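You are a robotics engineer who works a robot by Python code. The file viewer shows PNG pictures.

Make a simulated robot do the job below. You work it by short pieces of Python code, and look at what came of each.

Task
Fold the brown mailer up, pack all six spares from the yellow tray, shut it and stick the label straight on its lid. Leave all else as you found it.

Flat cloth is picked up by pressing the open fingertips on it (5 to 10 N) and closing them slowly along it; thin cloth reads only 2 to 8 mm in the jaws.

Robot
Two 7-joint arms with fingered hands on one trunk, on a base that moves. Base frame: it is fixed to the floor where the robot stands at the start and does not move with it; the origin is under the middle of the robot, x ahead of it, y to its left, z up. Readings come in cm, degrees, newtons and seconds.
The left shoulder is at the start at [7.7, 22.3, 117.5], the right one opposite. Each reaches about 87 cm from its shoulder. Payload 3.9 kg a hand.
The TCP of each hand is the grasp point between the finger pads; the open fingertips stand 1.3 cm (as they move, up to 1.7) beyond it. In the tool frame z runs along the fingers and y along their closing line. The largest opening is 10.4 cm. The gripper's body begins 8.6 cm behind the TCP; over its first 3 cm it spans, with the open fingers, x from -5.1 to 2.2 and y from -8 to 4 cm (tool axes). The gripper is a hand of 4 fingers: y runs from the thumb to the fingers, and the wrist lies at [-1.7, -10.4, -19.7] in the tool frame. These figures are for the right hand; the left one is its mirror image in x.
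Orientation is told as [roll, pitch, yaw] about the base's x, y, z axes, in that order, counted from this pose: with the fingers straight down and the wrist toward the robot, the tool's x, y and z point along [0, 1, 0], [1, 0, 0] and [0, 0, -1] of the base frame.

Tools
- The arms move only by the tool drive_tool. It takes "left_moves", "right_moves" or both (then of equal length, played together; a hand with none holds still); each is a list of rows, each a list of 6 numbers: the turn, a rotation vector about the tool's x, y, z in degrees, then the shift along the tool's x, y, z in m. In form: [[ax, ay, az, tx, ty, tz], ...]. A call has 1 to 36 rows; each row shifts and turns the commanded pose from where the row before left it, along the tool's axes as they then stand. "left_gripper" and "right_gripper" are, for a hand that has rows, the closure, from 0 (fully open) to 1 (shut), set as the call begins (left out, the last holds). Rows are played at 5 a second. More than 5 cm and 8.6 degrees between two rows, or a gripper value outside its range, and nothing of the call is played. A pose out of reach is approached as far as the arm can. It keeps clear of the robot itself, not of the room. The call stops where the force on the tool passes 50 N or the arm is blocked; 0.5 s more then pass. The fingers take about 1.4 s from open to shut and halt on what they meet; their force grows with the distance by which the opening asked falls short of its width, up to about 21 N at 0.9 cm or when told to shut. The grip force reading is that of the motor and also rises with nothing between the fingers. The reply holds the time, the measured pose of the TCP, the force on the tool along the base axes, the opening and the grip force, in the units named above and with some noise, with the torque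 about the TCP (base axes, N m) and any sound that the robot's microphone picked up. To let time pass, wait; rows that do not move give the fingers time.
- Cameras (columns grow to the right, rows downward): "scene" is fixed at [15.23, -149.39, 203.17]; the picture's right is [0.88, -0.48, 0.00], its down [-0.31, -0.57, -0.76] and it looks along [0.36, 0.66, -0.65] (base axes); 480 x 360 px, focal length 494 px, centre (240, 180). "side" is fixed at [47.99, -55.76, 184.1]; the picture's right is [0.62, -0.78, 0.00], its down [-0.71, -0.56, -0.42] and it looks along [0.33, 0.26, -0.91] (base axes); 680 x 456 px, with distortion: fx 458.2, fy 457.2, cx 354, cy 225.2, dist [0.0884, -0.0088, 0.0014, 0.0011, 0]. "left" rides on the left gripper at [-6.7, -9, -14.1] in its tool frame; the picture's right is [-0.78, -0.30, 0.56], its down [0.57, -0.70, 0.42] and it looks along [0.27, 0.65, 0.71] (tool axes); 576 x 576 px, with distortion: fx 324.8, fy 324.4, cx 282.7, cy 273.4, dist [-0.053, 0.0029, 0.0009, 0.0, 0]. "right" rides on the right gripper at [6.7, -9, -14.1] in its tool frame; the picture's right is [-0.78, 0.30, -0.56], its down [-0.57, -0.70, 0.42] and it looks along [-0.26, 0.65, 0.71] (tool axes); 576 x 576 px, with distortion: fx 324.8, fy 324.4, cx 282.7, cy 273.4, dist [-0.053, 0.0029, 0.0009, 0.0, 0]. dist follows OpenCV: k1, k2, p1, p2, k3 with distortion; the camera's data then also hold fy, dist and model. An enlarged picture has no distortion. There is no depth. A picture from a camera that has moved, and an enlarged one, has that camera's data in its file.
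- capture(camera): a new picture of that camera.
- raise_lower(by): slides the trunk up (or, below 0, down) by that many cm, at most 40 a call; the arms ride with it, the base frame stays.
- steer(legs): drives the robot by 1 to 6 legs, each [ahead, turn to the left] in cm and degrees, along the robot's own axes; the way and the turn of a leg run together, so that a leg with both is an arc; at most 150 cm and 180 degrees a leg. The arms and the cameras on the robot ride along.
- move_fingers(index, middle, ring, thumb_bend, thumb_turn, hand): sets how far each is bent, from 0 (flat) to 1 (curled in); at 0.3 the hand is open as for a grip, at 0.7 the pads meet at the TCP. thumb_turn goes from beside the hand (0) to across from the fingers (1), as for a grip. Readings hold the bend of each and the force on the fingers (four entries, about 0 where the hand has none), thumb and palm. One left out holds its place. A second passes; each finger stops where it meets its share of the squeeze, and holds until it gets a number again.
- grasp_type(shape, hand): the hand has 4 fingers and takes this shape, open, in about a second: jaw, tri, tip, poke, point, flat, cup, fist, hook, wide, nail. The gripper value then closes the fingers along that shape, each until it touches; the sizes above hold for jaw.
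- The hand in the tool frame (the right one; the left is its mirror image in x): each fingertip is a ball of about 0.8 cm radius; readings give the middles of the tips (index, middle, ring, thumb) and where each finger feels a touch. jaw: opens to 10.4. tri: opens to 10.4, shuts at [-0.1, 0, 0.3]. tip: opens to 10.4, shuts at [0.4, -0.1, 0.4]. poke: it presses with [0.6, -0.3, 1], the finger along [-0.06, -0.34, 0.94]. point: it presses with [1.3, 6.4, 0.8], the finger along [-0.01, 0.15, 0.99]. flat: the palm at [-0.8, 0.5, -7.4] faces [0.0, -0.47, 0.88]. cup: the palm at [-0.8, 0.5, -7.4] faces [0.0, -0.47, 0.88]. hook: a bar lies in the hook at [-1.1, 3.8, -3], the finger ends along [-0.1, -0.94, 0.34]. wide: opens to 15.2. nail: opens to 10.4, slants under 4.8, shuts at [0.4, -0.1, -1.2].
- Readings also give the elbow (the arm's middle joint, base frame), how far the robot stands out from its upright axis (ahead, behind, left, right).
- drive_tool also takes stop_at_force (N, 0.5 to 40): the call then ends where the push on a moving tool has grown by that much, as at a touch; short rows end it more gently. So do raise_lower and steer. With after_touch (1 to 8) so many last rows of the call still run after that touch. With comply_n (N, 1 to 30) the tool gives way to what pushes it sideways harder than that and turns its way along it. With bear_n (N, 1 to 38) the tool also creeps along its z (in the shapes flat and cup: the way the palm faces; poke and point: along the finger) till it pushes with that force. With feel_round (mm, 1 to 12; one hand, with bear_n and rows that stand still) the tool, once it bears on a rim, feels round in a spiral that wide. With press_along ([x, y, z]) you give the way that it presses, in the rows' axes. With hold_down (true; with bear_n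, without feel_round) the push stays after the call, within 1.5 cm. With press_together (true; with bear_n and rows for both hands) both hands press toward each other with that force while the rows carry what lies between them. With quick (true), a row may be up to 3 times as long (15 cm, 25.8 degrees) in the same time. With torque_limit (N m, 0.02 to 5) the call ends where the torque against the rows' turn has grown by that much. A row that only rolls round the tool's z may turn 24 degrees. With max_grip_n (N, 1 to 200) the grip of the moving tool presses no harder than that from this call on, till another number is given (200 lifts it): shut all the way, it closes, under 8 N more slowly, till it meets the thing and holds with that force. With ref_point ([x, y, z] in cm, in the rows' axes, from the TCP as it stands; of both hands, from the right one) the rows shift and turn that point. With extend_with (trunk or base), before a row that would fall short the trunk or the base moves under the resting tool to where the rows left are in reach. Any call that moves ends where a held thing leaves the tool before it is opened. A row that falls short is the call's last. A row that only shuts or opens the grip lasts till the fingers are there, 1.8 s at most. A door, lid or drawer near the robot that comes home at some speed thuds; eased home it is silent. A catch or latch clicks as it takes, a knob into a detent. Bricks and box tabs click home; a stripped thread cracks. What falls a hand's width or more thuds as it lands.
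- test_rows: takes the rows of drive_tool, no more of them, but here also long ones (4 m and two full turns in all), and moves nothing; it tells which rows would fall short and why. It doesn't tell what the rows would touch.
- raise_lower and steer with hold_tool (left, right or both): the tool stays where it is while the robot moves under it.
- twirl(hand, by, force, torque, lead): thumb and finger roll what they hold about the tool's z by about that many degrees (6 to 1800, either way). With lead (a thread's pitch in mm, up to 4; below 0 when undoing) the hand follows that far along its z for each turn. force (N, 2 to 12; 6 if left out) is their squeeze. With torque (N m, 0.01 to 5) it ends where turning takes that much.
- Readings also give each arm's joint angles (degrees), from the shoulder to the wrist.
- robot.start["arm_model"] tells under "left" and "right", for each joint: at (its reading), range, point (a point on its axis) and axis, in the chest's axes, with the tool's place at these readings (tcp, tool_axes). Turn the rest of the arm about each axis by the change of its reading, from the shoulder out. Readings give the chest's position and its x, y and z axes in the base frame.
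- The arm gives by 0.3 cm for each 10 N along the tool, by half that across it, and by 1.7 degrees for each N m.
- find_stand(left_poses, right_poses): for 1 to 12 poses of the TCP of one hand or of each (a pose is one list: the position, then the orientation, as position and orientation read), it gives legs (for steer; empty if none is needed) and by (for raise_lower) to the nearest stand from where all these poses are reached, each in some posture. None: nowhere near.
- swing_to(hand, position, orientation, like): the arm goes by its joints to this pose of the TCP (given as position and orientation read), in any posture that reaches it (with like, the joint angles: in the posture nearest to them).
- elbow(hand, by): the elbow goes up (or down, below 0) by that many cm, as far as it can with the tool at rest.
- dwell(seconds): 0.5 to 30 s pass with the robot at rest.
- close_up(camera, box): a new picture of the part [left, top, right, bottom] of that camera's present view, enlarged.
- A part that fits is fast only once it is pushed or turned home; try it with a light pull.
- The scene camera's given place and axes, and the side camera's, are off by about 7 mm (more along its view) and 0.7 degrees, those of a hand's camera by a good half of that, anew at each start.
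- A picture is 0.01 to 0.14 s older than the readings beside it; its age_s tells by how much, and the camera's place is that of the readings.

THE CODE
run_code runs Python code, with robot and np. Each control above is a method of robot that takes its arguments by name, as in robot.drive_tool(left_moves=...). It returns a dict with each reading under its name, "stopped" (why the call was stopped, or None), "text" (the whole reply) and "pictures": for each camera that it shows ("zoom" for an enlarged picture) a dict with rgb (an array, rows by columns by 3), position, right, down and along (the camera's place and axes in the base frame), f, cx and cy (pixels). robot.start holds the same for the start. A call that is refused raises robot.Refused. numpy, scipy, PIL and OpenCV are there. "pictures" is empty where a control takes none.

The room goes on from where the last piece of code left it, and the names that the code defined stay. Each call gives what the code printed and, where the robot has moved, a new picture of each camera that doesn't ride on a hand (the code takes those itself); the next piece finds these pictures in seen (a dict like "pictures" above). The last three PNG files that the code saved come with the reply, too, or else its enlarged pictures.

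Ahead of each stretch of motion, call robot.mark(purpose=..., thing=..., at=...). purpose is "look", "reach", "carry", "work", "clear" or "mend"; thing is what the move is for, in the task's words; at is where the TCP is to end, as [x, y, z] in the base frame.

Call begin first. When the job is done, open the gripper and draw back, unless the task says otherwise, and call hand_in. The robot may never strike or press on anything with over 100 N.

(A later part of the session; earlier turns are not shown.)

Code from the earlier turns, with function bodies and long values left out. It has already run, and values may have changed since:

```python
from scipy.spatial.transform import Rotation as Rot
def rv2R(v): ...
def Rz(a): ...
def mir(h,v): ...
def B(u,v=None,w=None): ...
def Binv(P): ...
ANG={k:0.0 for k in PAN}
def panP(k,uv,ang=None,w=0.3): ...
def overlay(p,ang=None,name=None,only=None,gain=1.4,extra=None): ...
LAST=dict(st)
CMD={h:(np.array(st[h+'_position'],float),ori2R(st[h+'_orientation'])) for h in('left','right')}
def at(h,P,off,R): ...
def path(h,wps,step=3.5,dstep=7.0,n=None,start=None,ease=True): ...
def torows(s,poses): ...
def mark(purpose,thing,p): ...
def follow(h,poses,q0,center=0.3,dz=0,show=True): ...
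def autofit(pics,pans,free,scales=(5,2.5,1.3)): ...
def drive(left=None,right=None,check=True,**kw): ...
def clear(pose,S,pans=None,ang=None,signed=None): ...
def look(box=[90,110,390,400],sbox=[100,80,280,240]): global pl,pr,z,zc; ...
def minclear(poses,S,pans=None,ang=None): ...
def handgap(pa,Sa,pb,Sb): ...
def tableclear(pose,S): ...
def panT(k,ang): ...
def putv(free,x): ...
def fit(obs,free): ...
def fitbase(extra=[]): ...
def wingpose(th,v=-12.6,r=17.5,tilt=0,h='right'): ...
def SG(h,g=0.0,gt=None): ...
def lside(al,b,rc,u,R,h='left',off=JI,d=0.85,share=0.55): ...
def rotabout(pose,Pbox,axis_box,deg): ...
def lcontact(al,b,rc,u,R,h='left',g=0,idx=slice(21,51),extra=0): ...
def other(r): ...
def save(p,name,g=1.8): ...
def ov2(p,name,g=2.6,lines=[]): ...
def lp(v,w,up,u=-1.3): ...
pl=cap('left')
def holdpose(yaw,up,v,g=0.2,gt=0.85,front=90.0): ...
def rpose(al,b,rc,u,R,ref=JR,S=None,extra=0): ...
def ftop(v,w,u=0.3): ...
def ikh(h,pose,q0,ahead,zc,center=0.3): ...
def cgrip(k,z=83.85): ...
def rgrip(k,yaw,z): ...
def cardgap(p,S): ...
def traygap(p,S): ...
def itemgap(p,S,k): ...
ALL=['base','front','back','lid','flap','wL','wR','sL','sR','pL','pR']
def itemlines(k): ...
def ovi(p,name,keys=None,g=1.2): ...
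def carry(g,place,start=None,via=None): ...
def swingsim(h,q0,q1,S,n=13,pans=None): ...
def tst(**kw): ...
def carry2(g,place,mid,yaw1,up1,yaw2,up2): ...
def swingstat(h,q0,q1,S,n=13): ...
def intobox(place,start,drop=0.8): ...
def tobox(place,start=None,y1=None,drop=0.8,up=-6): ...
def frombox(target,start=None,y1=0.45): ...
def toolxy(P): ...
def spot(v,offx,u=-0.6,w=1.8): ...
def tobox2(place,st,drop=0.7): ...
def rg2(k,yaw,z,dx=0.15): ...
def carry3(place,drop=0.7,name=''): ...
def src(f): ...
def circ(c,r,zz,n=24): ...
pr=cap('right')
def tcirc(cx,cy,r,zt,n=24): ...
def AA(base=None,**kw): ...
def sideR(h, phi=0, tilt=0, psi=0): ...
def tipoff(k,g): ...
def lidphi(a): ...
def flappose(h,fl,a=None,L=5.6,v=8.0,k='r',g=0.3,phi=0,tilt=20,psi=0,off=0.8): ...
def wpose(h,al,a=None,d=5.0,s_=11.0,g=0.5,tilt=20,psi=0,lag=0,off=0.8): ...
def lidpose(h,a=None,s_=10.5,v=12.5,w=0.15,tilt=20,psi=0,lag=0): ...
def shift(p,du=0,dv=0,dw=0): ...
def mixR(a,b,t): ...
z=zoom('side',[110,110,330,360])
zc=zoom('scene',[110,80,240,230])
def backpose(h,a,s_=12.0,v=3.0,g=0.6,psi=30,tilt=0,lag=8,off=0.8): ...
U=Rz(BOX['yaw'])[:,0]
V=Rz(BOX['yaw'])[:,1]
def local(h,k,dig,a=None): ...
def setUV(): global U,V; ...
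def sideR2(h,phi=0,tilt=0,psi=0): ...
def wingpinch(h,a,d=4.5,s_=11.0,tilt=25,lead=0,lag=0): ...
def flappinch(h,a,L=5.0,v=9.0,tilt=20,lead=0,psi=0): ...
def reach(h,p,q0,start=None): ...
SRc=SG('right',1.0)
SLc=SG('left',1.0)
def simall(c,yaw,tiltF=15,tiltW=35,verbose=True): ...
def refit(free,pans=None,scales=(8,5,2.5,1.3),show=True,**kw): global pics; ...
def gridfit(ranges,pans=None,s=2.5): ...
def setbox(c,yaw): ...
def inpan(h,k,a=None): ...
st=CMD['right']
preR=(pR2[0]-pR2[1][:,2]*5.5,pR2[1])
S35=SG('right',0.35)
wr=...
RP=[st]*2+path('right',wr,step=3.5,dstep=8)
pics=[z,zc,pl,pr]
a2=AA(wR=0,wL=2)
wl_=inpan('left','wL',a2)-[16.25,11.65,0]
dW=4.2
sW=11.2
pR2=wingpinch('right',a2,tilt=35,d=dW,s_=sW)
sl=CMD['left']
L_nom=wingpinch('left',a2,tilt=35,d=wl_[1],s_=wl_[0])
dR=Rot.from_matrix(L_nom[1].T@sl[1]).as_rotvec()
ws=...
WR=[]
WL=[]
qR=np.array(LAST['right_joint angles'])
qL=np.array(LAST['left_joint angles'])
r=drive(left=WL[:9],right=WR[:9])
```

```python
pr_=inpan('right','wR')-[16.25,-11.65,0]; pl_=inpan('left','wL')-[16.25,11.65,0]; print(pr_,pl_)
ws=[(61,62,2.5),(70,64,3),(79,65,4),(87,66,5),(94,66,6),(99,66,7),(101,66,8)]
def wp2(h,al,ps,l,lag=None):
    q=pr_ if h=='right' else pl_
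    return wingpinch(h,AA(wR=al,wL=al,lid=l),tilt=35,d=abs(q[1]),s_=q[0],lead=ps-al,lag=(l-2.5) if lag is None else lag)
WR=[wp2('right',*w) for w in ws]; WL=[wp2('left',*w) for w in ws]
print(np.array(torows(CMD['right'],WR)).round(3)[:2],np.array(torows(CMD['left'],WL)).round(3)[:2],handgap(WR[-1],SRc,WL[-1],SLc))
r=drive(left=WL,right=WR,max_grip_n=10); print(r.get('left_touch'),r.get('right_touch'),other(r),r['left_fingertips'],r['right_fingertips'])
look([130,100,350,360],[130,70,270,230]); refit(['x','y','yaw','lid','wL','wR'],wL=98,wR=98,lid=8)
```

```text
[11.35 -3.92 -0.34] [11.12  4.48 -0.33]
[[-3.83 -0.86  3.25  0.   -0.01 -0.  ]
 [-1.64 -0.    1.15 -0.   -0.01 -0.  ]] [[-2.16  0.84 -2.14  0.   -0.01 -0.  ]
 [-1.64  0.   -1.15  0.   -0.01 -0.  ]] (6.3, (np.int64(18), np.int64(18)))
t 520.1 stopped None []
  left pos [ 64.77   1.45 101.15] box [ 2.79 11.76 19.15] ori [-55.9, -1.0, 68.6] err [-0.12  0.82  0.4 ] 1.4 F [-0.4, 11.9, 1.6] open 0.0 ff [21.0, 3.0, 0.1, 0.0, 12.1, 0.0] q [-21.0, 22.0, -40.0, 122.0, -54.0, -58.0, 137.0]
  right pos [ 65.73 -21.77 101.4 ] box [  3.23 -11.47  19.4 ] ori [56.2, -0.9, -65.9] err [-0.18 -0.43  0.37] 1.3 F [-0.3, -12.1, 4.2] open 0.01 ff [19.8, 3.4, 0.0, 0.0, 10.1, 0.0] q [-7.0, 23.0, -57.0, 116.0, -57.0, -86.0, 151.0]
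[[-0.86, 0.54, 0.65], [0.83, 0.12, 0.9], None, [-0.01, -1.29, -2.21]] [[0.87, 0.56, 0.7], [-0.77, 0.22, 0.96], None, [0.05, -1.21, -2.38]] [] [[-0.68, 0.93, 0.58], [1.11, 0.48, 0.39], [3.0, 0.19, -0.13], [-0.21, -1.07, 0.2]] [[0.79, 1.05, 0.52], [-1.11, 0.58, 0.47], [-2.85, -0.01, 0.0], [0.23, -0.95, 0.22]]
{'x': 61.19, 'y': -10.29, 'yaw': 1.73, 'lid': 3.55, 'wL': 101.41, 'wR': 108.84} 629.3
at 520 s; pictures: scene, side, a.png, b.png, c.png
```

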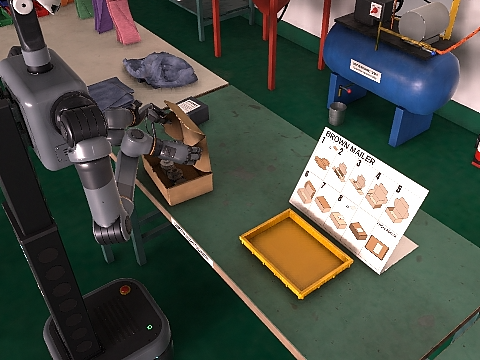

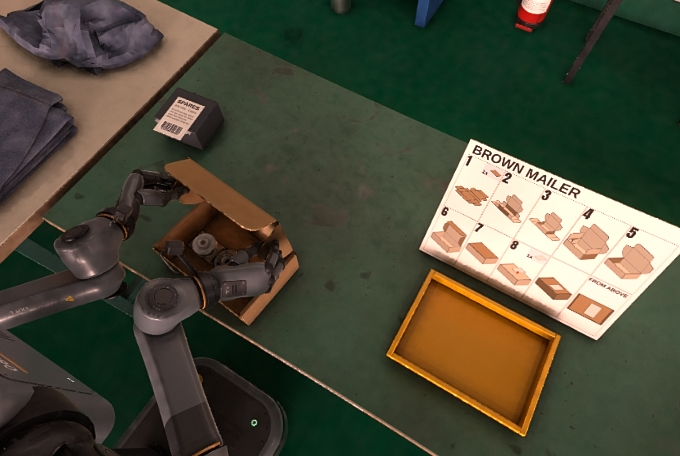

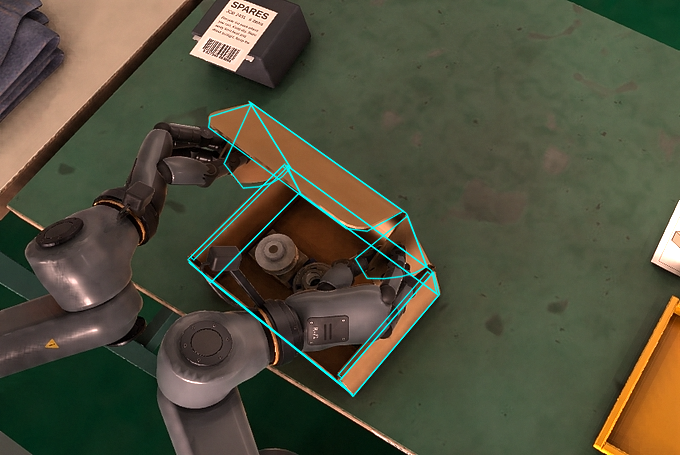

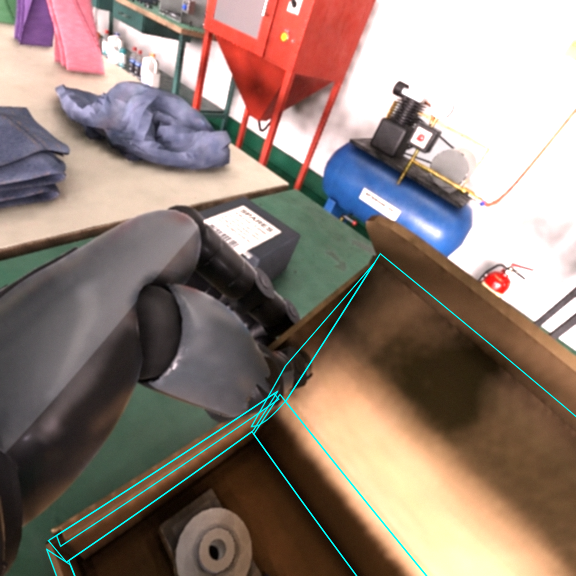

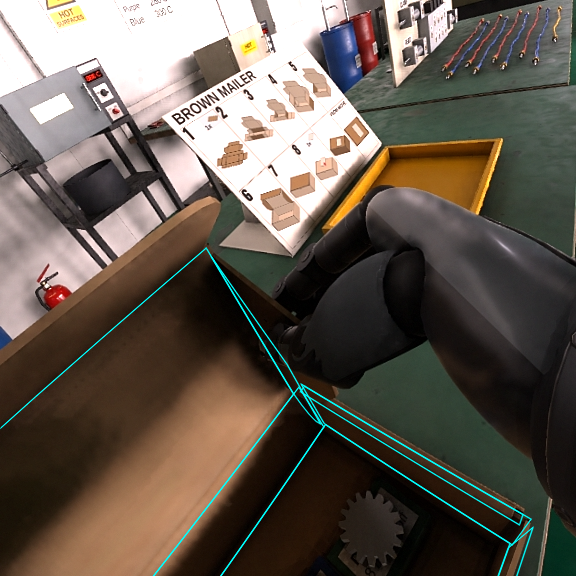

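```python
ANG.update(wL=90,wR=90); autofit(pics,['front','sL','sR','pL','pR','lid','flap'],['x','y','yaw','lid','flap'],scales=(2.5,1.3)); setUV()
gridfit({'wL':np.arange(76,104,2.)},['wL'],1.3); gridfit({'wR':np.arange(76,104,2.)},['wR'],1.3)
iR_=local('right','wR','i')-[16.25,-11.65,0]; iL_=local('left','wL','i')-[16.25,11.65,0]; print(iR_,iL_)
overlay(z,name='a.png',only=ALL); overlay(pl,name='b.png',only=ALL); overlay(pr,name='c.png',only=ALL)
qR=np.array(LAST['right_joint angles']); qL=np.array(LAST['left_joint angles'])
def wfinger(h,al,l,psi,tilt,g,phi=0,s_=11.8,d=3.4,off=0.8):
    k='wR' if h=='right' else 'wL'; s=-1 if h=='right' else 1; a=AA(lid=l,**{k:al})
    return at(h,panP(k,[16.25+s_,s*(11.65+d)],a,w=-off)[0],tipoff('i',g),sideR2(h,phi,tilt,psi))
for g in(0.4,0.55):
  for psi in(20,35):
    for tilt,phi in((35,0),(20,0),(25,15)):
        p=wfinger('right',100,50,psi,tilt,g,phi); a=AA(lid=50,wR=100,wL=100); Sg=SG('right',g)
        c=clear(p,Sg,['flap','lid','wR','pR','front'],a); c2=clear(p,Sg[51:],['wR'],a)
        print(g,psi,tilt,phi,c,'thumb-wing',c2['wR'][0],reach('right',p,qR)[1:],tableclear(p,Sg)[0])
```

```text
{'x': 61.23, 'y': -10.31, 'yaw': 1.82, 'lid': 4.03, 'flap': 52.19} 549.1
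(np.float64(53.480171549677934), (np.float64(92.0),))
(np.float64(54.27467965741094), (np.float64(98.0),))
[11.72 -2.6  -0.65] [11.35  2.97 -0.31]
0.4 20 35 0 {'flap': (2.59, 55), 'lid': (2.56, 29), 'wR': (-0.05, 30), 'pR': (1.51, 50), 'front': (3.66, 60)} thumb-wing 3.3 (np.float64(0.0), 21, 20) 9.2
0.4 20 20 0 {'flap': (3.6, 55), 'lid': (2.72, 30), 'wR': (-0.05, 30), 'pR': (0.45, 50), 'front': (3.52, 60)} thumb-wing 3.24 (np.float64(0.0), 17, 0) 8.6
0.4 20 25 15 {'flap': (4.67, 28), 'lid': (2.72, 30), 'wR': (-0.05, 30), 'pR': (0.76, 50), 'front': (1.59, 60)} thumb-wing 2.96 (np.float64(16.1), 0, 0) 8.7
0.4 35 35 0 {'flap': (1.33, 54), 'lid': (2.66, 29), 'wR': (-0.05, 30), 'pR': (1.27, 50), 'front': (3.5, 60)} thumb-wing 3.25 (np.float64(0.0), 23, 22) 9.2
0.4 35 20 0 {'flap': (2.65, 55), 'lid': (2.72, 30), 'wR': (-0.05, 30), 'pR': (0.31, 50), 'front': (3.36, 60)} thumb-wing 3.24 (np.float64(4.6), 0, 0) 8.6
0.4 35 25 15 {'flap': (4.36, 54), 'lid': (2.72, 30), 'wR': (-0.05, 30), 'pR': (0.5, 50), 'front': (1.67, 60)} thumb-wing 2.95 (np.float64(13.6), 0, 0) 8.6
0.55 20 35 0 {'flap': (2.38, 55), 'lid': (2.5, 29), 'wR': (-0.05, 30), 'pR': (1.52, 50), 'front': (3.5, 60)} thumb-wing 1.83 (np.float64(0.0), 21, 20) 9.3
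0.55 20 20 0 {'flap': (3.41, 55), 'lid': (2.72, 30), 'wR': (-0.05, 30), 'pR': (0.51, 50), 'front': (3.39, 60)} thumb-wing 1.75 (np.float64(0.0), 19, 16) 8.7
0.55 20 25 15 {'flap': (4.68, 28), 'lid': (2.72, 30), 'wR': (-0.05, 30), 'pR': (0.81, 50), 'front': (1.94, 60)} thumb-wing 1.44 (np.float64(19.6), 0, 0) 8.8
0.55 35 35 0 {'flap': (1.25, 54), 'lid': (2.62, 29), 'wR': (-0.05, 30), 'pR': (1.3, 50), 'front': (3.57, 60)} thumb-wing 1.75 (np.float64(0.0), 23, 22) 9.3
0.55 35 20 0 {'flap': (2.6, 54), 'lid': (2.72, 30), 'wR': (-0.05, 30), 'pR': (0.39, 50), 'front': (3.48, 60)} thumb-wing 1.74 (np.float64(4.8), 0, 0) 8.7
0.55 35 25 15 {'flap': (4.15, 54), 'lid': (2.72, 30), 'wR': (-0.05, 30), 'pR': (0.56, 50), 'front': (2.29, 59)} thumb-wing 1.48 (np.float64(13.4), 0, 0) 8.7
at 520 s; pictures: a.png, b.png, c.png
```

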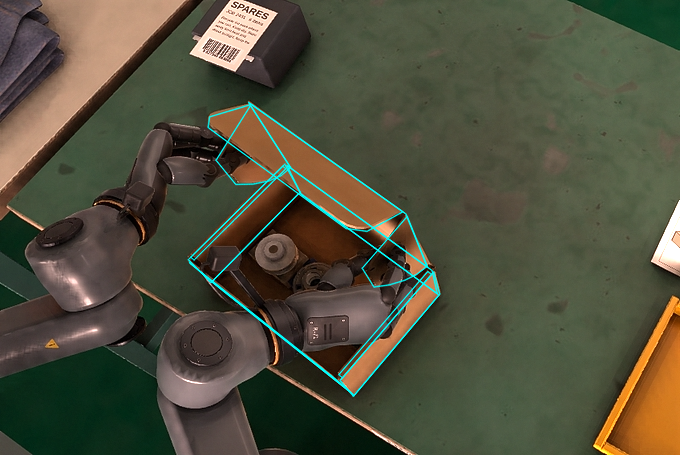

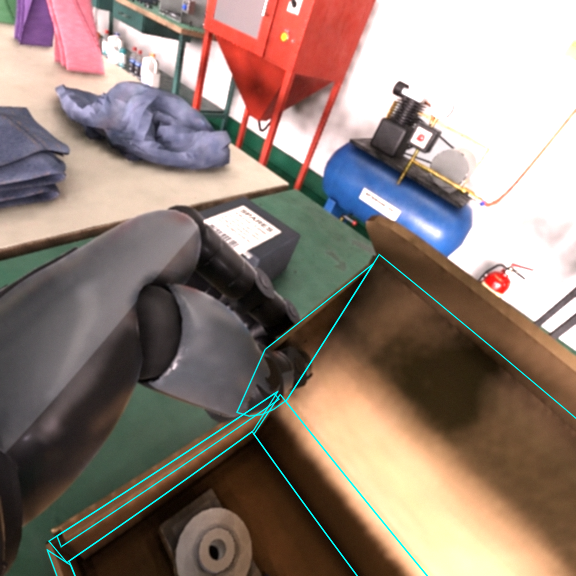

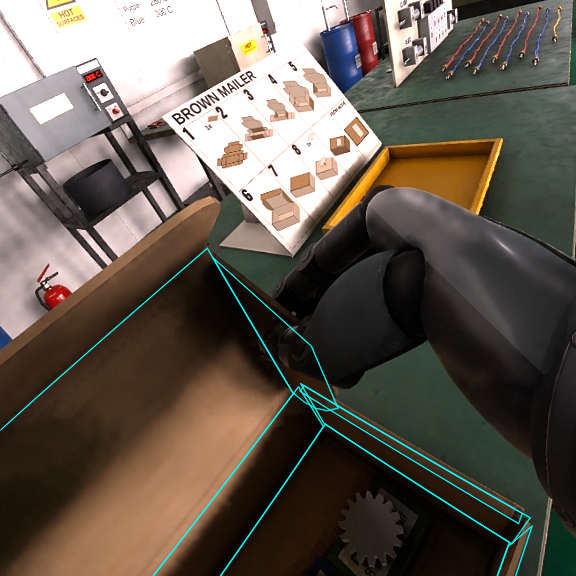

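```python
def blend(h,p0,p1,t): return (p0[0]+(p1[0]-p0[0])*t,mixR(p0[1],p1[1],t))
gW=0.45; WR=[];WL=[]
for t in(0.08,0.25,0.45,0.65,0.85,1.0):
    for h,W in(('right',WR),('left',WL)):
        p=wfinger(h,101,6,66-28*t,35,1-(1-gW)*t,phi=1,d=2.9+0.9*t,s_=11.7)
        p00=wfinger(h,101,6,66,35,1,phi=1,d=2.9,s_=11.7); W.append((p[0]+(CMD[h][0]-p00[0])*(1-t),p[1]))
print(np.array(torows(CMD['right'],WR)).round(3)); Sw=SG('right',gW); SwL=SG('left',gW)
print([handgap(a_,Sw,b_,SwL)[0] for a_,b_ in zip(WR,WL)],clear(WR[-1],Sw,['lid','flap','wR'],AA(lid=6,wR=101)),tst(left=WL,right=WR))
r=drive(left=[CMD['left']]+WL,right=[CMD['right']]+WR,lg=gW,rg=gW,max_grip_n=200); print(r.get('left_touch'),r.get('right_touch'),other(r),r['left_fingertips'],r['right_fingertips'])
look([130,100,350,360],[130,70,270,230]); pics=[z,zc,pl,pr]
autofit(pics,['front','sL','sR','pL','pR','lid','flap'],['x','y','yaw','lid','flap'],scales=(5,2.5,1.3)); setUV()
gridfit({'wL':np.arange(76,120,2.)},['wL'],1.3); gridfit({'wR':np.arange(76,120,2.)},['wR'],1.3)
print(local('right','wR','i')-[16.25,-11.65,0],local('left','wL','i')-[16.25,11.65,0])
overlay(z,name='a.png',only=ALL); overlay(pl,name='b.png',only=ALL); overlay(pr,name='c.png',only=ALL,gain=2)
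```

```text
[[ 2.28  0.   -1.59 -0.   -0.   -0.  ]
 [ 3.9   0.   -2.73 -0.   -0.01 -0.  ]
 [ 4.59 -0.   -3.21 -0.   -0.01 -0.01]
 [ 4.59 -0.   -3.21 -0.   -0.01 -0.01]
 [ 4.59  0.   -3.21 -0.   -0.01 -0.01]
 [ 3.44 -0.   -2.41 -0.   -0.01 -0.  ]]
[7.3, 9.0, 11.3, 13.2, 13.7, 14.2] {'lid': (3.11, 30), 'flap': (5.06, 28), 'wR': (-0.05, 30)} every row is in reach
t 523.2 stopped None []
  left pos [ 61.16   0.41 101.14] box [ 0.27 10.72 19.14] ori [-55.2, -0.6, 40.1] err [-0.04  0.2   0.15] 0.5 F [0.5, 4.9, -2.9] open 5.88 ff [4.8, 0.0, 0.1, 0.1, 0.0, 0.0] q [-25.0, 47.0, -34.0, 130.0, -34.0, -33.0, 129.0]
  right pos [ 61.55 -20.97 100.94] box [ -0.02 -10.66  18.94] ori [55.7, -0.4, -36.4] err [-0.32 -0.15 -0.05] 0.5 F [1.7, -4.9, 0.8] open 5.77 ff [5.2, 0.0, 0.0, 0.1, 0.1, 0.1] q [-11.0, 48.0, -57.0, 130.0, -50.0, -59.0, 150.0]
[[-1.42, 3.84, 1.09], None, None, None] [[1.52, 3.9, 1.09], None, None, None] [] [[-0.96, 3.73, 0.38], [1.09, 3.55, 0.44], [3.29, 3.59, 0.0], [0.01, -3.83, 0.3]] [[0.98, 3.85, 0.39], [-1.09, 3.63, 0.42], [-3.31, 3.71, 0.09], [0.0, -3.78, 0.31]]
{'x': 60.53, 'y': -9.84, 'yaw': 0.95, 'lid': 10.79, 'flap': 50.61} 557.7
(np.float64(54.45908516789013), (np.float64(98.0),))
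(np.float64(61.07058137102537), (np.float64(94.0),))
[11.88 -2.16 -0.99] [12.1   2.34 -0.3 ]
at 523 s; pictures: scene, side, a.png, b.png, c.png
```

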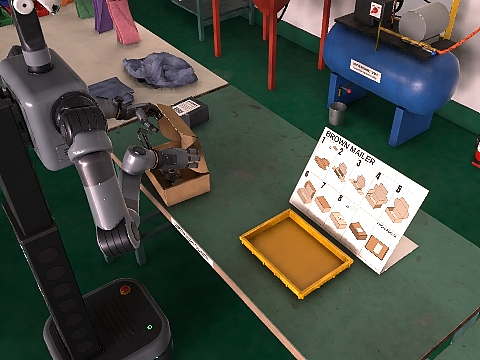

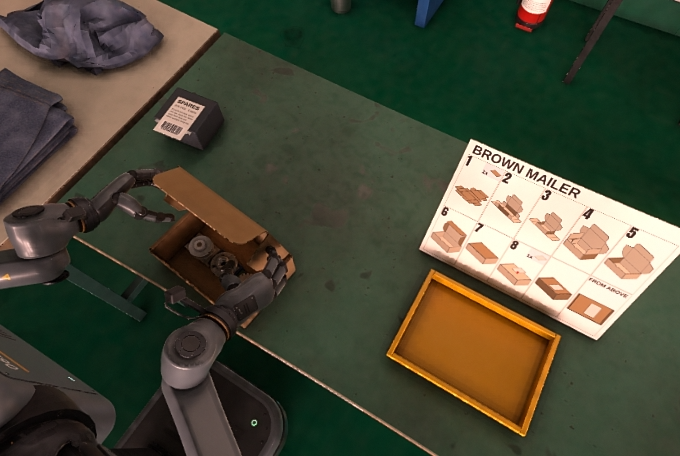

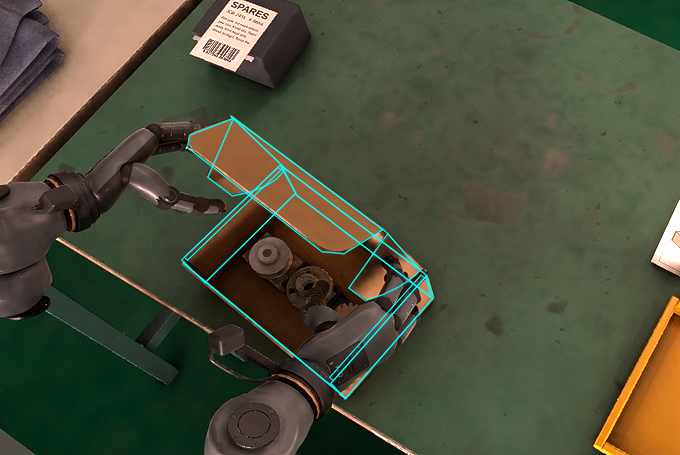

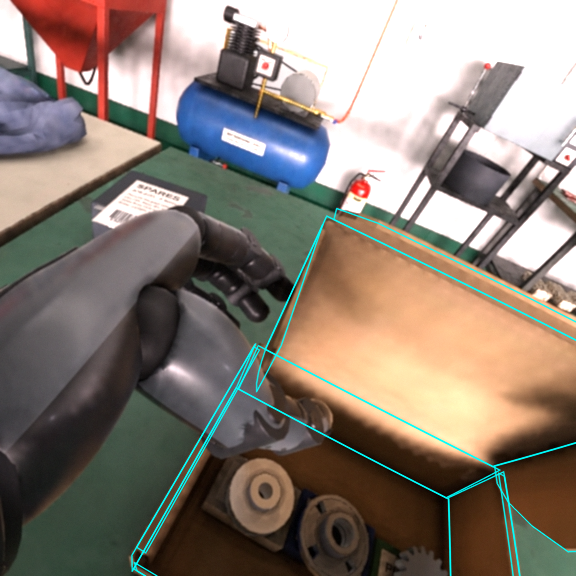

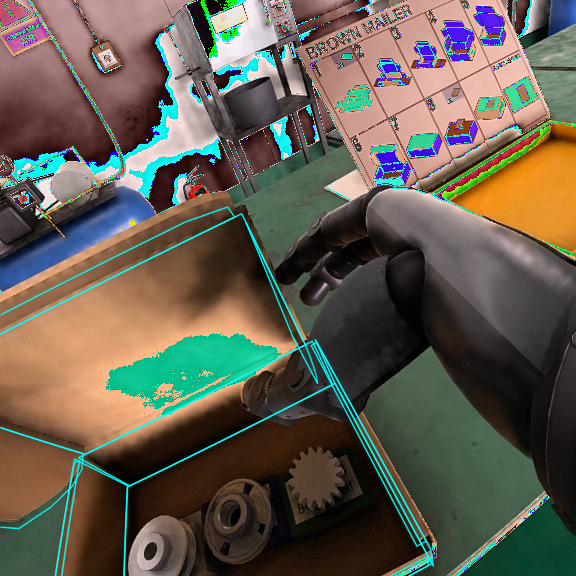

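```python
def idxpos(h,p,g=None): return p[0]+p[1]@tipoff('i',gW)*1 if h=='right' else p[0]+p[1]@mir('left',tipoff('i',gW))
def lower_rows(h,dls,psis,back,inw):
    p0=CMD[h]; c=idxpos(h,p0); s=1 if h=='right' else -1; out=[]
    for dl,ps,b,iw in zip(dls,psis,back,inw):
        q=rotabout((c,p0[1]),(8.35,0,8.2),(0,-1,0),dl)[0]+U*b+V*s*iw
        R=Rz(-s*ps)@p0[1]; out.append((q-R@mir(h,tipoff('i',gW)),R))
    return out
dls=np.array([2,6,11,16,20,22.]); t=dls/22
WR=lower_rows('right',dls,-6*t,0.7*t,0.1*t); WL=lower_rows('left',dls,-6*t,0.7*t,0.1*t)
WL=[shift(p,0,0,-0.15*min(1,2*k)) for p,k in zip(WL,t)]
print(tst(left=WL,right=WR),clear(WR[-1],Sw,['lid','flap','pR','front'],AA(lid=34)))
mark('work','lid of the brown mailer',WR[-1])
r=drive(left=WL,right=WR); print(r.get('left_touch'),r.get('right_touch'),other(r))
def fitall(lid,wl=(84,112),show=True):
    global pics
    look([130,120,350,380],[130,80,270,230]); pics=[z,zc,pl,pr]
    gridfit({'lid':np.arange(lid-12,lid+9,2.)},['lid','flap'])
    autofit(pics,['front','sL','sR','pL','pR','lid','flap'],['x','y','yaw','lid','flap'],scales=(5,2.5,1.3)); setUV()
    if wl: gridfit({'wL':np.arange(wl[0],wl[1],2.)},['wL'],1.3); gridfit({'wR':np.arange(wl[0],wl[1],2.)},['wR'],1.3)
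    if show: overlay(z,name='a.png',only=ALL); overlay(pl,name='b.png',only=ALL); overlay(pr,name='c.png',only=ALL,gain=1.8)
fitall(33); print(local('right','wR','i')-[16.25,-11.65,0],local('left','wL','i')-[16.25,11.65,0])
```

```text
every row is in reach {'lid': (0.53, 30), 'flap': (2.25, 53), 'pR': (4.85, 50), 'front': (8.07, 60)}
t 524.9 stopped None []
  left pos [57.68  0.57 98.65] box [-2.67 10.45 16.65] ori [-55.9, -1.0, 33.9] err [-0.12  0.15  0.18] 0.4 F [0.6, 1.0, 0.3] open 5.65 ff [1.4, 0.1, 0.0, 0.0, 0.1, 0.0] q [-33.0, 47.0, -30.0, 127.0, -39.0, -19.0, 130.0]
  right pos [ 58.36 -21.04  98.84] box [ -2.35 -11.16  16.84] ori [55.5, -0.9, -30.3] err [-0.1   0.1   0.09] 0.2 F [0.3, -0.9, 0.0] open 5.48 ff [1.6, 0.0, 0.1, 0.0, 0.0, 0.0] q [-15.0, 53.0, -58.0, 128.0, -56.0, -51.0, 156.0]
[[-1.44, 3.43, 1.21], None, None, None] [[1.41, 3.34, 1.23], None, None, None] []
(np.float64(158.05153584546963), (np.float64(37.0),))
{'x': 60.61, 'y': -10.04, 'yaw': 0.56, 'lid': 43.64, 'flap': 54.57} 511.6
(np.float64(31.039015669955752), (np.float64(106.0),))
(np.float64(41.54900773222891), (np.float64(92.0),))
[12.2   0.55  0.06] [12.33 -0.07  0.24]
at 525 s; pictures: scene, side, a.png, b.png, c.png
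```

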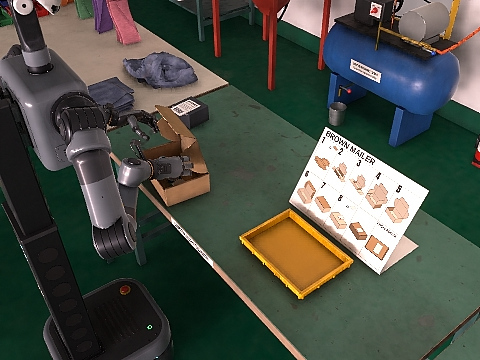

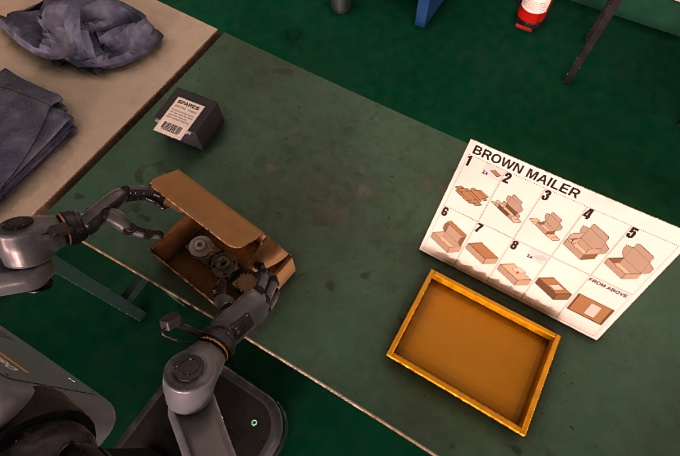

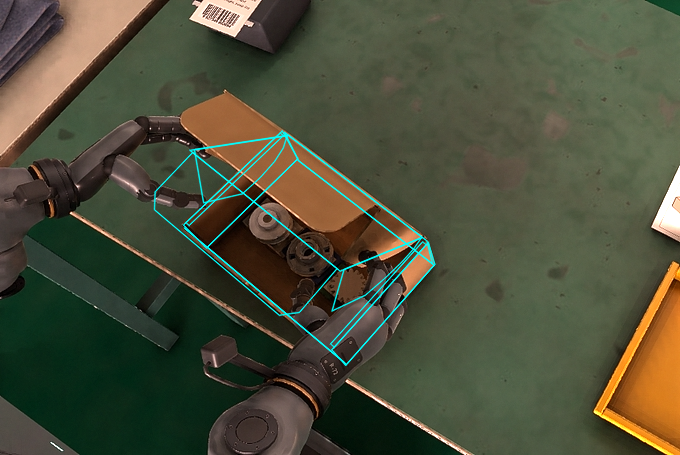

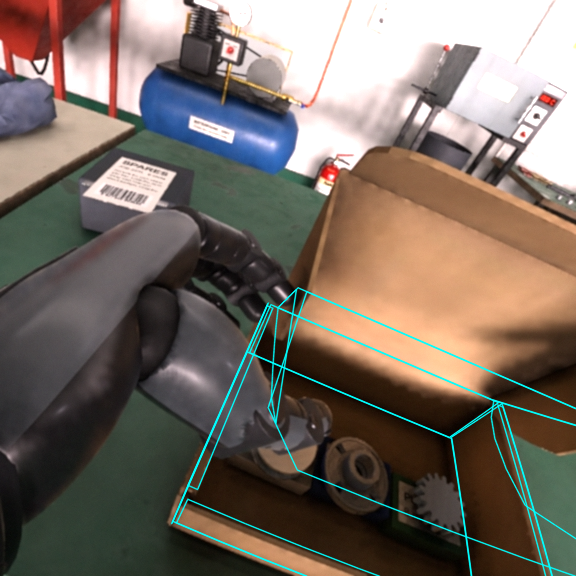

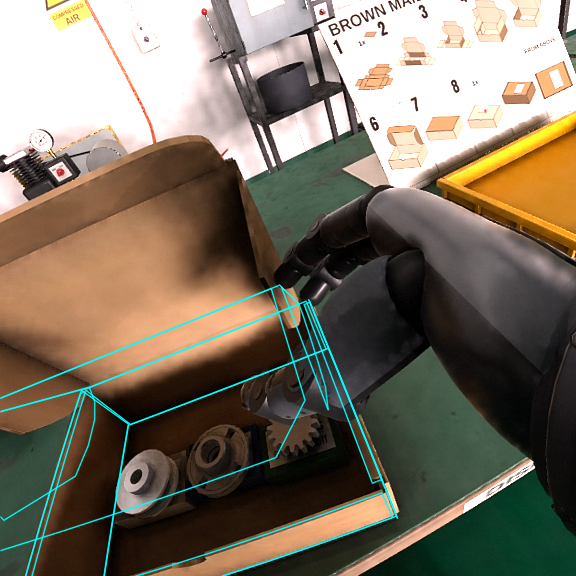

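```python
ANG.update(lid=11,flap=53,wL=95,wR=95); fitall(13,wl=(80,106)); print(local('right','wR','i')-[16.25,-11.65,0],local('left','wL','i')-[16.25,11.65,0])
print(LAST['left_fingertips'],LAST['right_fingertips'])
```

```text
(np.float64(279.2242253088677), (np.float64(13.0),))
{'x': 60.61, 'y': -10.03, 'yaw': 0.63, 'lid': 13.14, 'flap': 49.59} 633.4
(np.float64(55.93011577506364), (np.float64(98.0),))
(np.float64(70.417482451598), (np.float64(98.0),))
[10.79 -5.64 -0.77] [10.64  6.13 -0.63]
[[-1.01, 3.24, 0.31], [1.09, 3.55, 0.44], [3.29, 3.59, 0.0], [0.01, -3.83, 0.3]] [[1.05, 3.18, 0.26], [-1.09, 3.63, 0.42], [-3.31, 3.71, 0.09], [0.0, -3.78, 0.31]]
at 525 s; pictures: a.png, b.png, c.png
```

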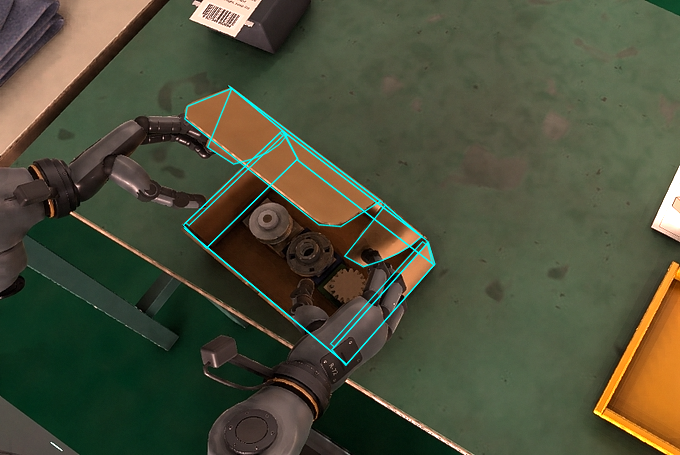

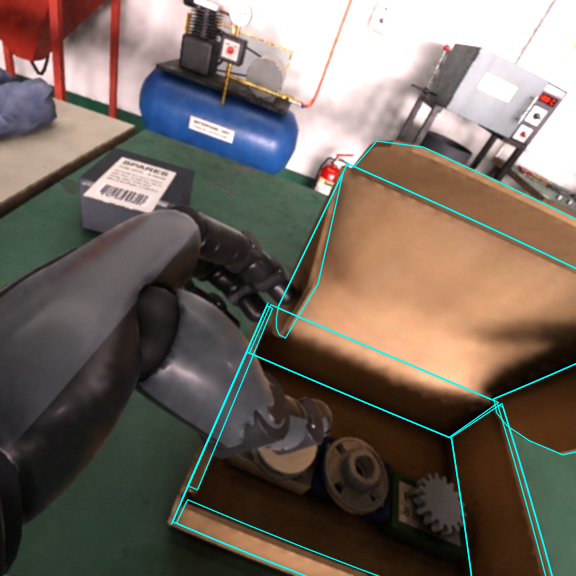

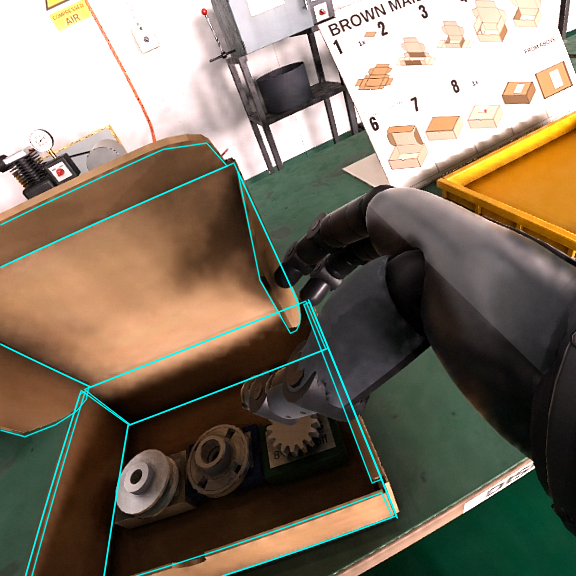

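```python
qR=np.array(LAST['right_joint angles']); qL=np.array(LAST['left_joint angles'])
def Bpose(al,l,g=0.55,d=4.8,s_=11.0,psi=-20,tilt=25,lag=0,off=0.8,h='right'):
    k='wR' if h=='right' else 'wL'; s=-1 if h=='right' else 1; a=AA(lid=l,**{k:al})
    return at(h,panP(k,[16.25+s_,s*(11.65+d)],a,w=-off)[0],tipoff('t',g),sideR2(h,lidphi(a)-lag,tilt,psi))
for g in(0.5,0.55,0.6):
    p=Bpose(98,13,g); Sg=SG('right',g); a=AA(lid=13,wR=98); R_,o_=panT('lid',a)
    print(g,clear(p,Sg,['lid','flap','wR'],a),[((Binv(p[0]+p[1]@tipoff(k,g))-o_)@R_-[16.25,0,0]).round(1) for k in'imr'])
gB=0.55; SB=SG('right',gB); st=CMD['right']
def thumbat(P,psi,tilt,phi): return at('right',np.array(P,float),tipoff('t',gB),sideR2('right',phi,tilt,psi))
print(Binv(st[0]+st[1]@tipoff('t',gW)))
wr=[thumbat((-5.3,-13.5,17.2),18,33,3),thumbat((-1.5,-17.6,17.6),-2,29,7),Bpose(45,13,psi=-14,off=1.2),Bpose(72,13,psi=-19),Bpose(97,13)]
RP=path('right',wr,step=2.6,dstep=7); print(len(RP),tst(right=RP))
print(minclear(RP,SB,['lid','flap','pR'],AA(lid=12))); print([clear(p,SB[51:],['wR'],AA(lid=12,wR=55))['wR'][0] for p in RP]); print([clear(p,SB[:51],['wR'],AA(lid=12,wR=55))['wR'][0] for p in RP])
LO=[Bpose(97,l) for l in(20,30,40,50)]
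print([(q.round(0).tolist(),int(m)) for q,e,m in follow('right',RP+LO,qR,show=False)][-6:]); print([(clear(p,SB,['pR','flap'],AA(lid=l)),tableclear(p,SB)[0]) for p,l in zip(LO,(20,30,40,50))])
```

```text
0.5 {'lid': (0.2, 30), 'flap': (3.13, 27), 'wR': (-0.05, 60)} [array([11.8, -9.3, -1. ]), array([  9.9, -10.1,  -1.4]), array([  8.2, -11.2,  -1.8])]
0.55 {'lid': (-0.28, 30), 'flap': (2.94, 27), 'wR': (-0.05, 60)} [array([11.8, -9.5, -0.6]), array([ 10. , -10.2,  -0.9]), array([  8.2, -11.4,  -1.3])]
0.6 {'lid': (-0.75, 30), 'flap': (2.78, 27), 'wR': (-0.05, 60)} [array([11.8, -9.7, -0.1]), array([ 10. , -10.4,  -0.4]), array([  8.2, -11.6,  -0.8])]
[-5.28 -8.88 16.46]
11 every row is in reach
[('lid', 5.17, 30, 13.4), ('lid', 5.57, 30, 13.9), ('lid', 5.9, 30, 14.2), ('lid', 5.7, 30, 14.4), ('lid', 5.2, 30, 14.6), ('lid', 4.49, 30, 14.9), ('lid', 3.5, 30, 15.5), ('lid', 3.38, 30, 16.1), ('lid', 1.84, 30, 16.0), ('lid', -0.12, 30, 15.7), ('lid', -0.48, 30, 15.7)]
[6.51, 6.01, 5.48, 4.4, 3.12, 1.92, 0.62, 1.19, -0.09, -0.93, -1.14]
[-0.39, -0.6, -0.68, -0.02, 1.33, 2.23, 3.06, 3.34, 1.83, 0.26, 0.39]
[([-6.0, 49.0, -27.0, 101.0, -51.0, 33.0, 145.0], 27), ([-5.0, 48.0, -28.0, 101.0, -52.0, 32.0, 145.0], 26), ([-10.0, 44.0, -25.0, 102.0, -53.0, 33.0, 135.0], 36), ([-17.0, 37.0, -22.0, 103.0, -53.0, 36.0, 120.0], 41), ([-21.0, 30.0, -19.0, 101.0, -53.0, 41.0, 104.0], 42), ([-24.0, 24.0, -17.0, 98.0, -51.0, 47.0, 89.0], 42)]
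[({'pR': (7.03, 50), 'flap': (2.96, 27)}, 15.6), ({'pR': (6.08, 60), 'flap': (2.96, 27)}, 14.7), ({'pR': (4.31, 60), 'flap': (2.96, 27)}, 12.9), ({'pR': (2.37, 60), 'flap': (2.96, 27)}, 11.0)]
at 525 s; pictures: scene, side
```

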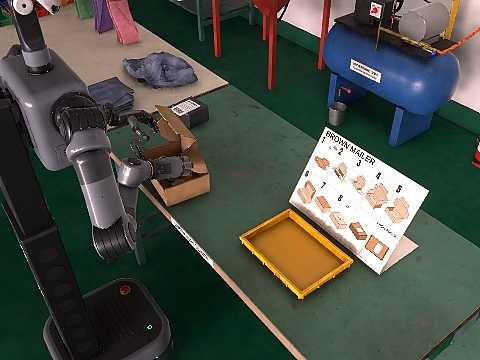

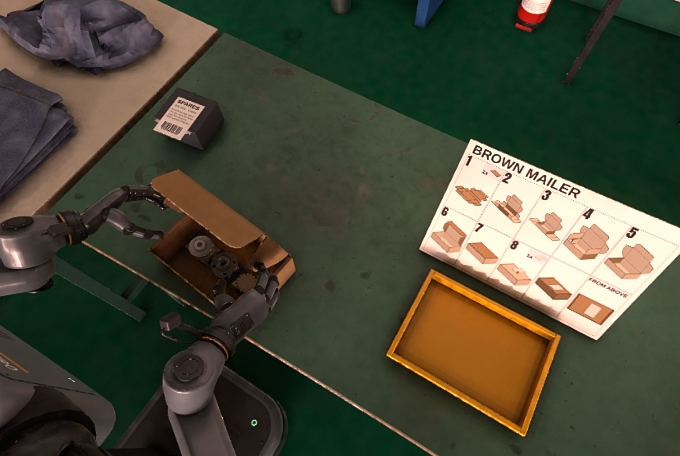

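```python
gB=0.36; SB=SG('right',gB)
def B2(al,l,ds=0,rel=55,psi=-20,off=0.8,d=4.5): return Bpose(al,l,gB,d=d,s_=11.5+ds,psi=psi,tilt=0,lag=-rel,off=off)
a=AA(lid=13,wR=98,flap=52); p=B2(98,13); R_,o_=panT('flap',a)
print(clear(p,SB,['lid','flap','wR'],a),[((Binv(p[0]+p[1]@tipoff(k,gB))-o_)@R_-[32.65,0,0]).round(1) for k in'imr'])
wr=[thumbat((-5.5,-13.5,16.5),20,28,10),thumbat((-3.0,-17.8,17.5),2,15,32),thumbat((0,-18.2,19),-12,5,52),B2(50,13,ds=0.9,off=1.3,psi=-18),B2(74,13,ds=0.8),B2(97,13,ds=0.3)]
RP=path('right',wr,step=2.8,dstep=8); print(len(RP),tst(right=RP))
print(minclear(RP,SB,['lid','flap','pR'],AA(lid=12,flap=52))); print([clear(p,SB[51:],['wR'],AA(lid=12,wR=55))['wR'][0] for p in RP]); print([clear(p,SB[:51],['wR'],AA(lid=12,wR=55))['wR'][0] for p in RP])
LO=[B2(97,l) for l in(20,30,40,50)]
print([(q.round(0).tolist(),int(m)) for q,e,m in follow('right',RP+LO,qR,show=False)]); print([(clear(p,SB,['pR','flap'],AA(lid=l,flap=52)),tableclear(p,SB)) for p,l in zip(LO,(20,30,40,50))])
```

```text
{'lid': (-0.0, 40), 'flap': (-0.18, 30), 'wR': (-0.05, 60)} [array([ 2. , -9.2, -0.7]), array([-0.1, -9.1, -0.8]), array([-2.3, -9.5, -1. ])]
14 every row is in reach
[('lid', 4.38, 30, 13.3), ('lid', 4.88, 30, 13.7), ('lid', 5.26, 30, 14.4), ('lid', 5.52, 30, 14.8), ('lid', 5.73, 30, 13.5), ('lid', 5.77, 30, 12.3), ('lid', 5.51, 30, 11.5), ('lid', 5.03, 30, 11.5), ('lid', 4.45, 40, 11.8), ('lid', 3.78, 40, 12.2), ('lid', 2.97, 40, 13.3), ('flap', 2.32, 30, 14.2), ('flap', 0.45, 30, 14.3), ('flap', -0.16, 30, 13.8)]
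[6.73, 6.47, 5.82, 5.14, 4.54, 3.99, 3.42, 2.84, 2.22, 1.59, 1.04, 0.62, -0.91, -1.09]
[-0.96, -0.94, 0.09, 0.97, 1.77, 2.39, 2.78, 3.03, 3.26, 3.31, 3.15, 2.75, 1.61, 1.84]
[([-33.0, 40.0, -39.0, 126.0, -63.0, -29.0, 147.0], 18), ([-40.0, 34.0, -24.0, 122.0, -90.0, -7.0, 172.0], 0), ([-47.0, 10.0, -14.0, 117.0, -68.0, 21.0, 131.0], 19), ([-43.0, 9.0, -9.0, 113.0, -62.0, 31.0, 125.0], 22), ([-39.0, 9.0, -6.0, 109.0, -58.0, 40.0, 121.0], 26), ([-34.0, 10.0, -4.0, 104.0, -54.0, 49.0, 117.0], 31), ([-29.0, 12.0, -3.0, 99.0, -51.0, 56.0, 114.0], 34), ([-24.0, 14.0, -2.0, 96.0, -50.0, 62.0, 111.0], 37), ([-19.0, 16.0, -2.0, 92.0, -49.0, 68.0, 109.0], 39), ([-14.0, 18.0, -3.0, 88.0, -48.0, 73.0, 106.0], 41), ([-7.0, 19.0, -4.0, 84.0, -49.0, 77.0, 102.0], 38), ([-2.0, 19.0, -5.0, 80.0, -50.0, 79.0, 98.0], 35), ([-4.0, 18.0, -7.0, 84.0, -53.0, 77.0, 98.0], 37), ([-5.0, 17.0, -9.0, 84.0, -53.0, 76.0, 97.0], 38), ([-7.0, 16.0, -8.0, 84.0, -54.0, 79.0, 89.0], 35), ([-9.0, 15.0, -8.0, 85.0, -56.0, 83.0, 78.0], 31), ([-11.0, 15.0, -8.0, 84.0, -57.0, 87.0, 66.0], 27), ([-12.0, 15.0, -9.0, 82.0, -59.0, 91.0, 53.0], 24)]
[({'pR': (8.19, 60), 'flap': (-0.18, 30)}, (12.9, 18)), ({'pR': (6.66, 60), 'flap': (-0.18, 30)}, (11.6, 18)), ({'pR': (4.88, 60), 'flap': (-0.18, 30)}, (10.2, 18)), ({'pR': (2.92, 60), 'flap': (-0.18, 30)}, (8.5, 18))]
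at 525 s; pictures: scene, side
```

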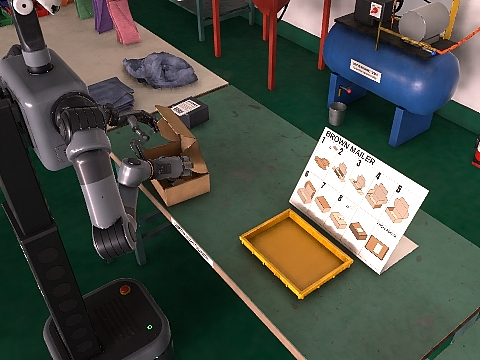

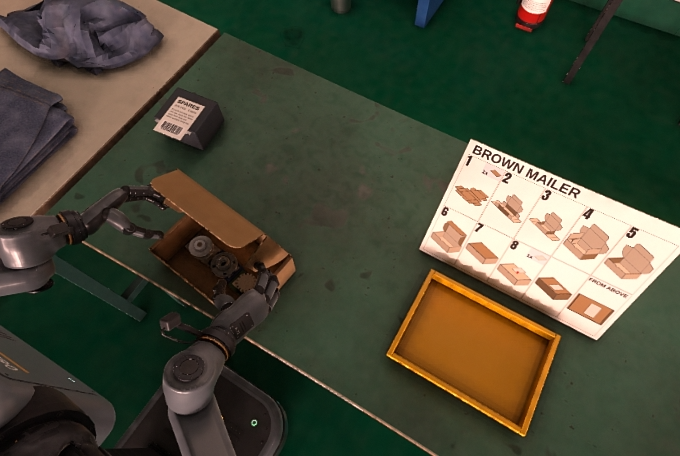

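```python
sl=CMD['left']
Lmid=wfinger('left',86,11,30,35,gW,phi=1,s_=12.0,d=4.3); Lend=wfinger('left',96,13,30,35,gW,phi=1,s_=12.0,d=4.3)
n=len(RP); LP=path('left',[Lmid],n=4); LP+= [Lmid]*(n-8)+path('left',[Lend],n=4,start=Lmid)
mark('mend','right wing and lid of the brown mailer',RP[-1])
r=drive(left=LP,right=RP,rg=gB); print(r.get('left_touch'),r.get('right_touch'),other(r),r['left_fingertips'],r['right_fingertips'])
fitall(14,wl=(80,110)); print(local('right','wR','t')-[16.25,-11.65,0],local('left','wL','i')-[16.25,11.65,0],local('right','flap','i')-[32.65,0,0])
```

```text
t 529.5 stopped None []
  left pos [ 58.66   1.32 100.7 ] box [-1.83 11.37 18.7 ] ori [-55.5, -0.7, 30.8] err [-0.11  0.07  0.18] 0.2 F [-1.1, 2.4, 0.6] open 5.74 ff [1.8, 0.0, 0.0, 0.1, 0.0, 0.1] q [-29.0, 56.0, -30.0, 130.0, -33.0, -19.0, 133.0]
  right pos [ 63.99 -21.12 104.8 ] box [  3.26 -11.13  22.8 ] ori [51.8, -59.5, 43.2] err [-0.06  0.01  0.23] 0.2 F [-0.9, -1.4, 2.0] open 6.63 ff [0.7, 0.0, 0.0, 0.1, 1.7, 0.1] q [-4.0, 22.0, -13.0, 85.0, -48.0, 73.0, 94.0]
[[-1.42, 3.69, 1.21], None, None, None] [[1.16, 3.53, 0.58], None, None, [-0.14, -3.89, 0.95]] [] [[-1.03, 3.55, 0.27], [1.09, 3.55, 0.44], [3.29, 3.59, 0.0], [0.01, -3.83, 0.3]] [[1.06, 4.08, 0.38], [-1.06, 4.11, 0.43], [-3.33, 4.18, 0.13], [0.02, -4.22, 0.24]]
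(np.float64(227.76745624562366), (np.float64(10.0),))
{'x': 60.3, 'y': -9.75, 'yaw': 0.52, 'lid': 9.75, 'flap': 52.39} 659.8
(np.float64(82.79222797575832), (np.float64(90.0),))
(np.float64(63.709018950501296), (np.float64(96.0),))
[11.73 -4.84 -1.19] [12.08  4.95 -0.23] [ 2.92 -9.64 -0.57]
at 530 s; pictures: scene, side, a.png, b.png, c.png
```

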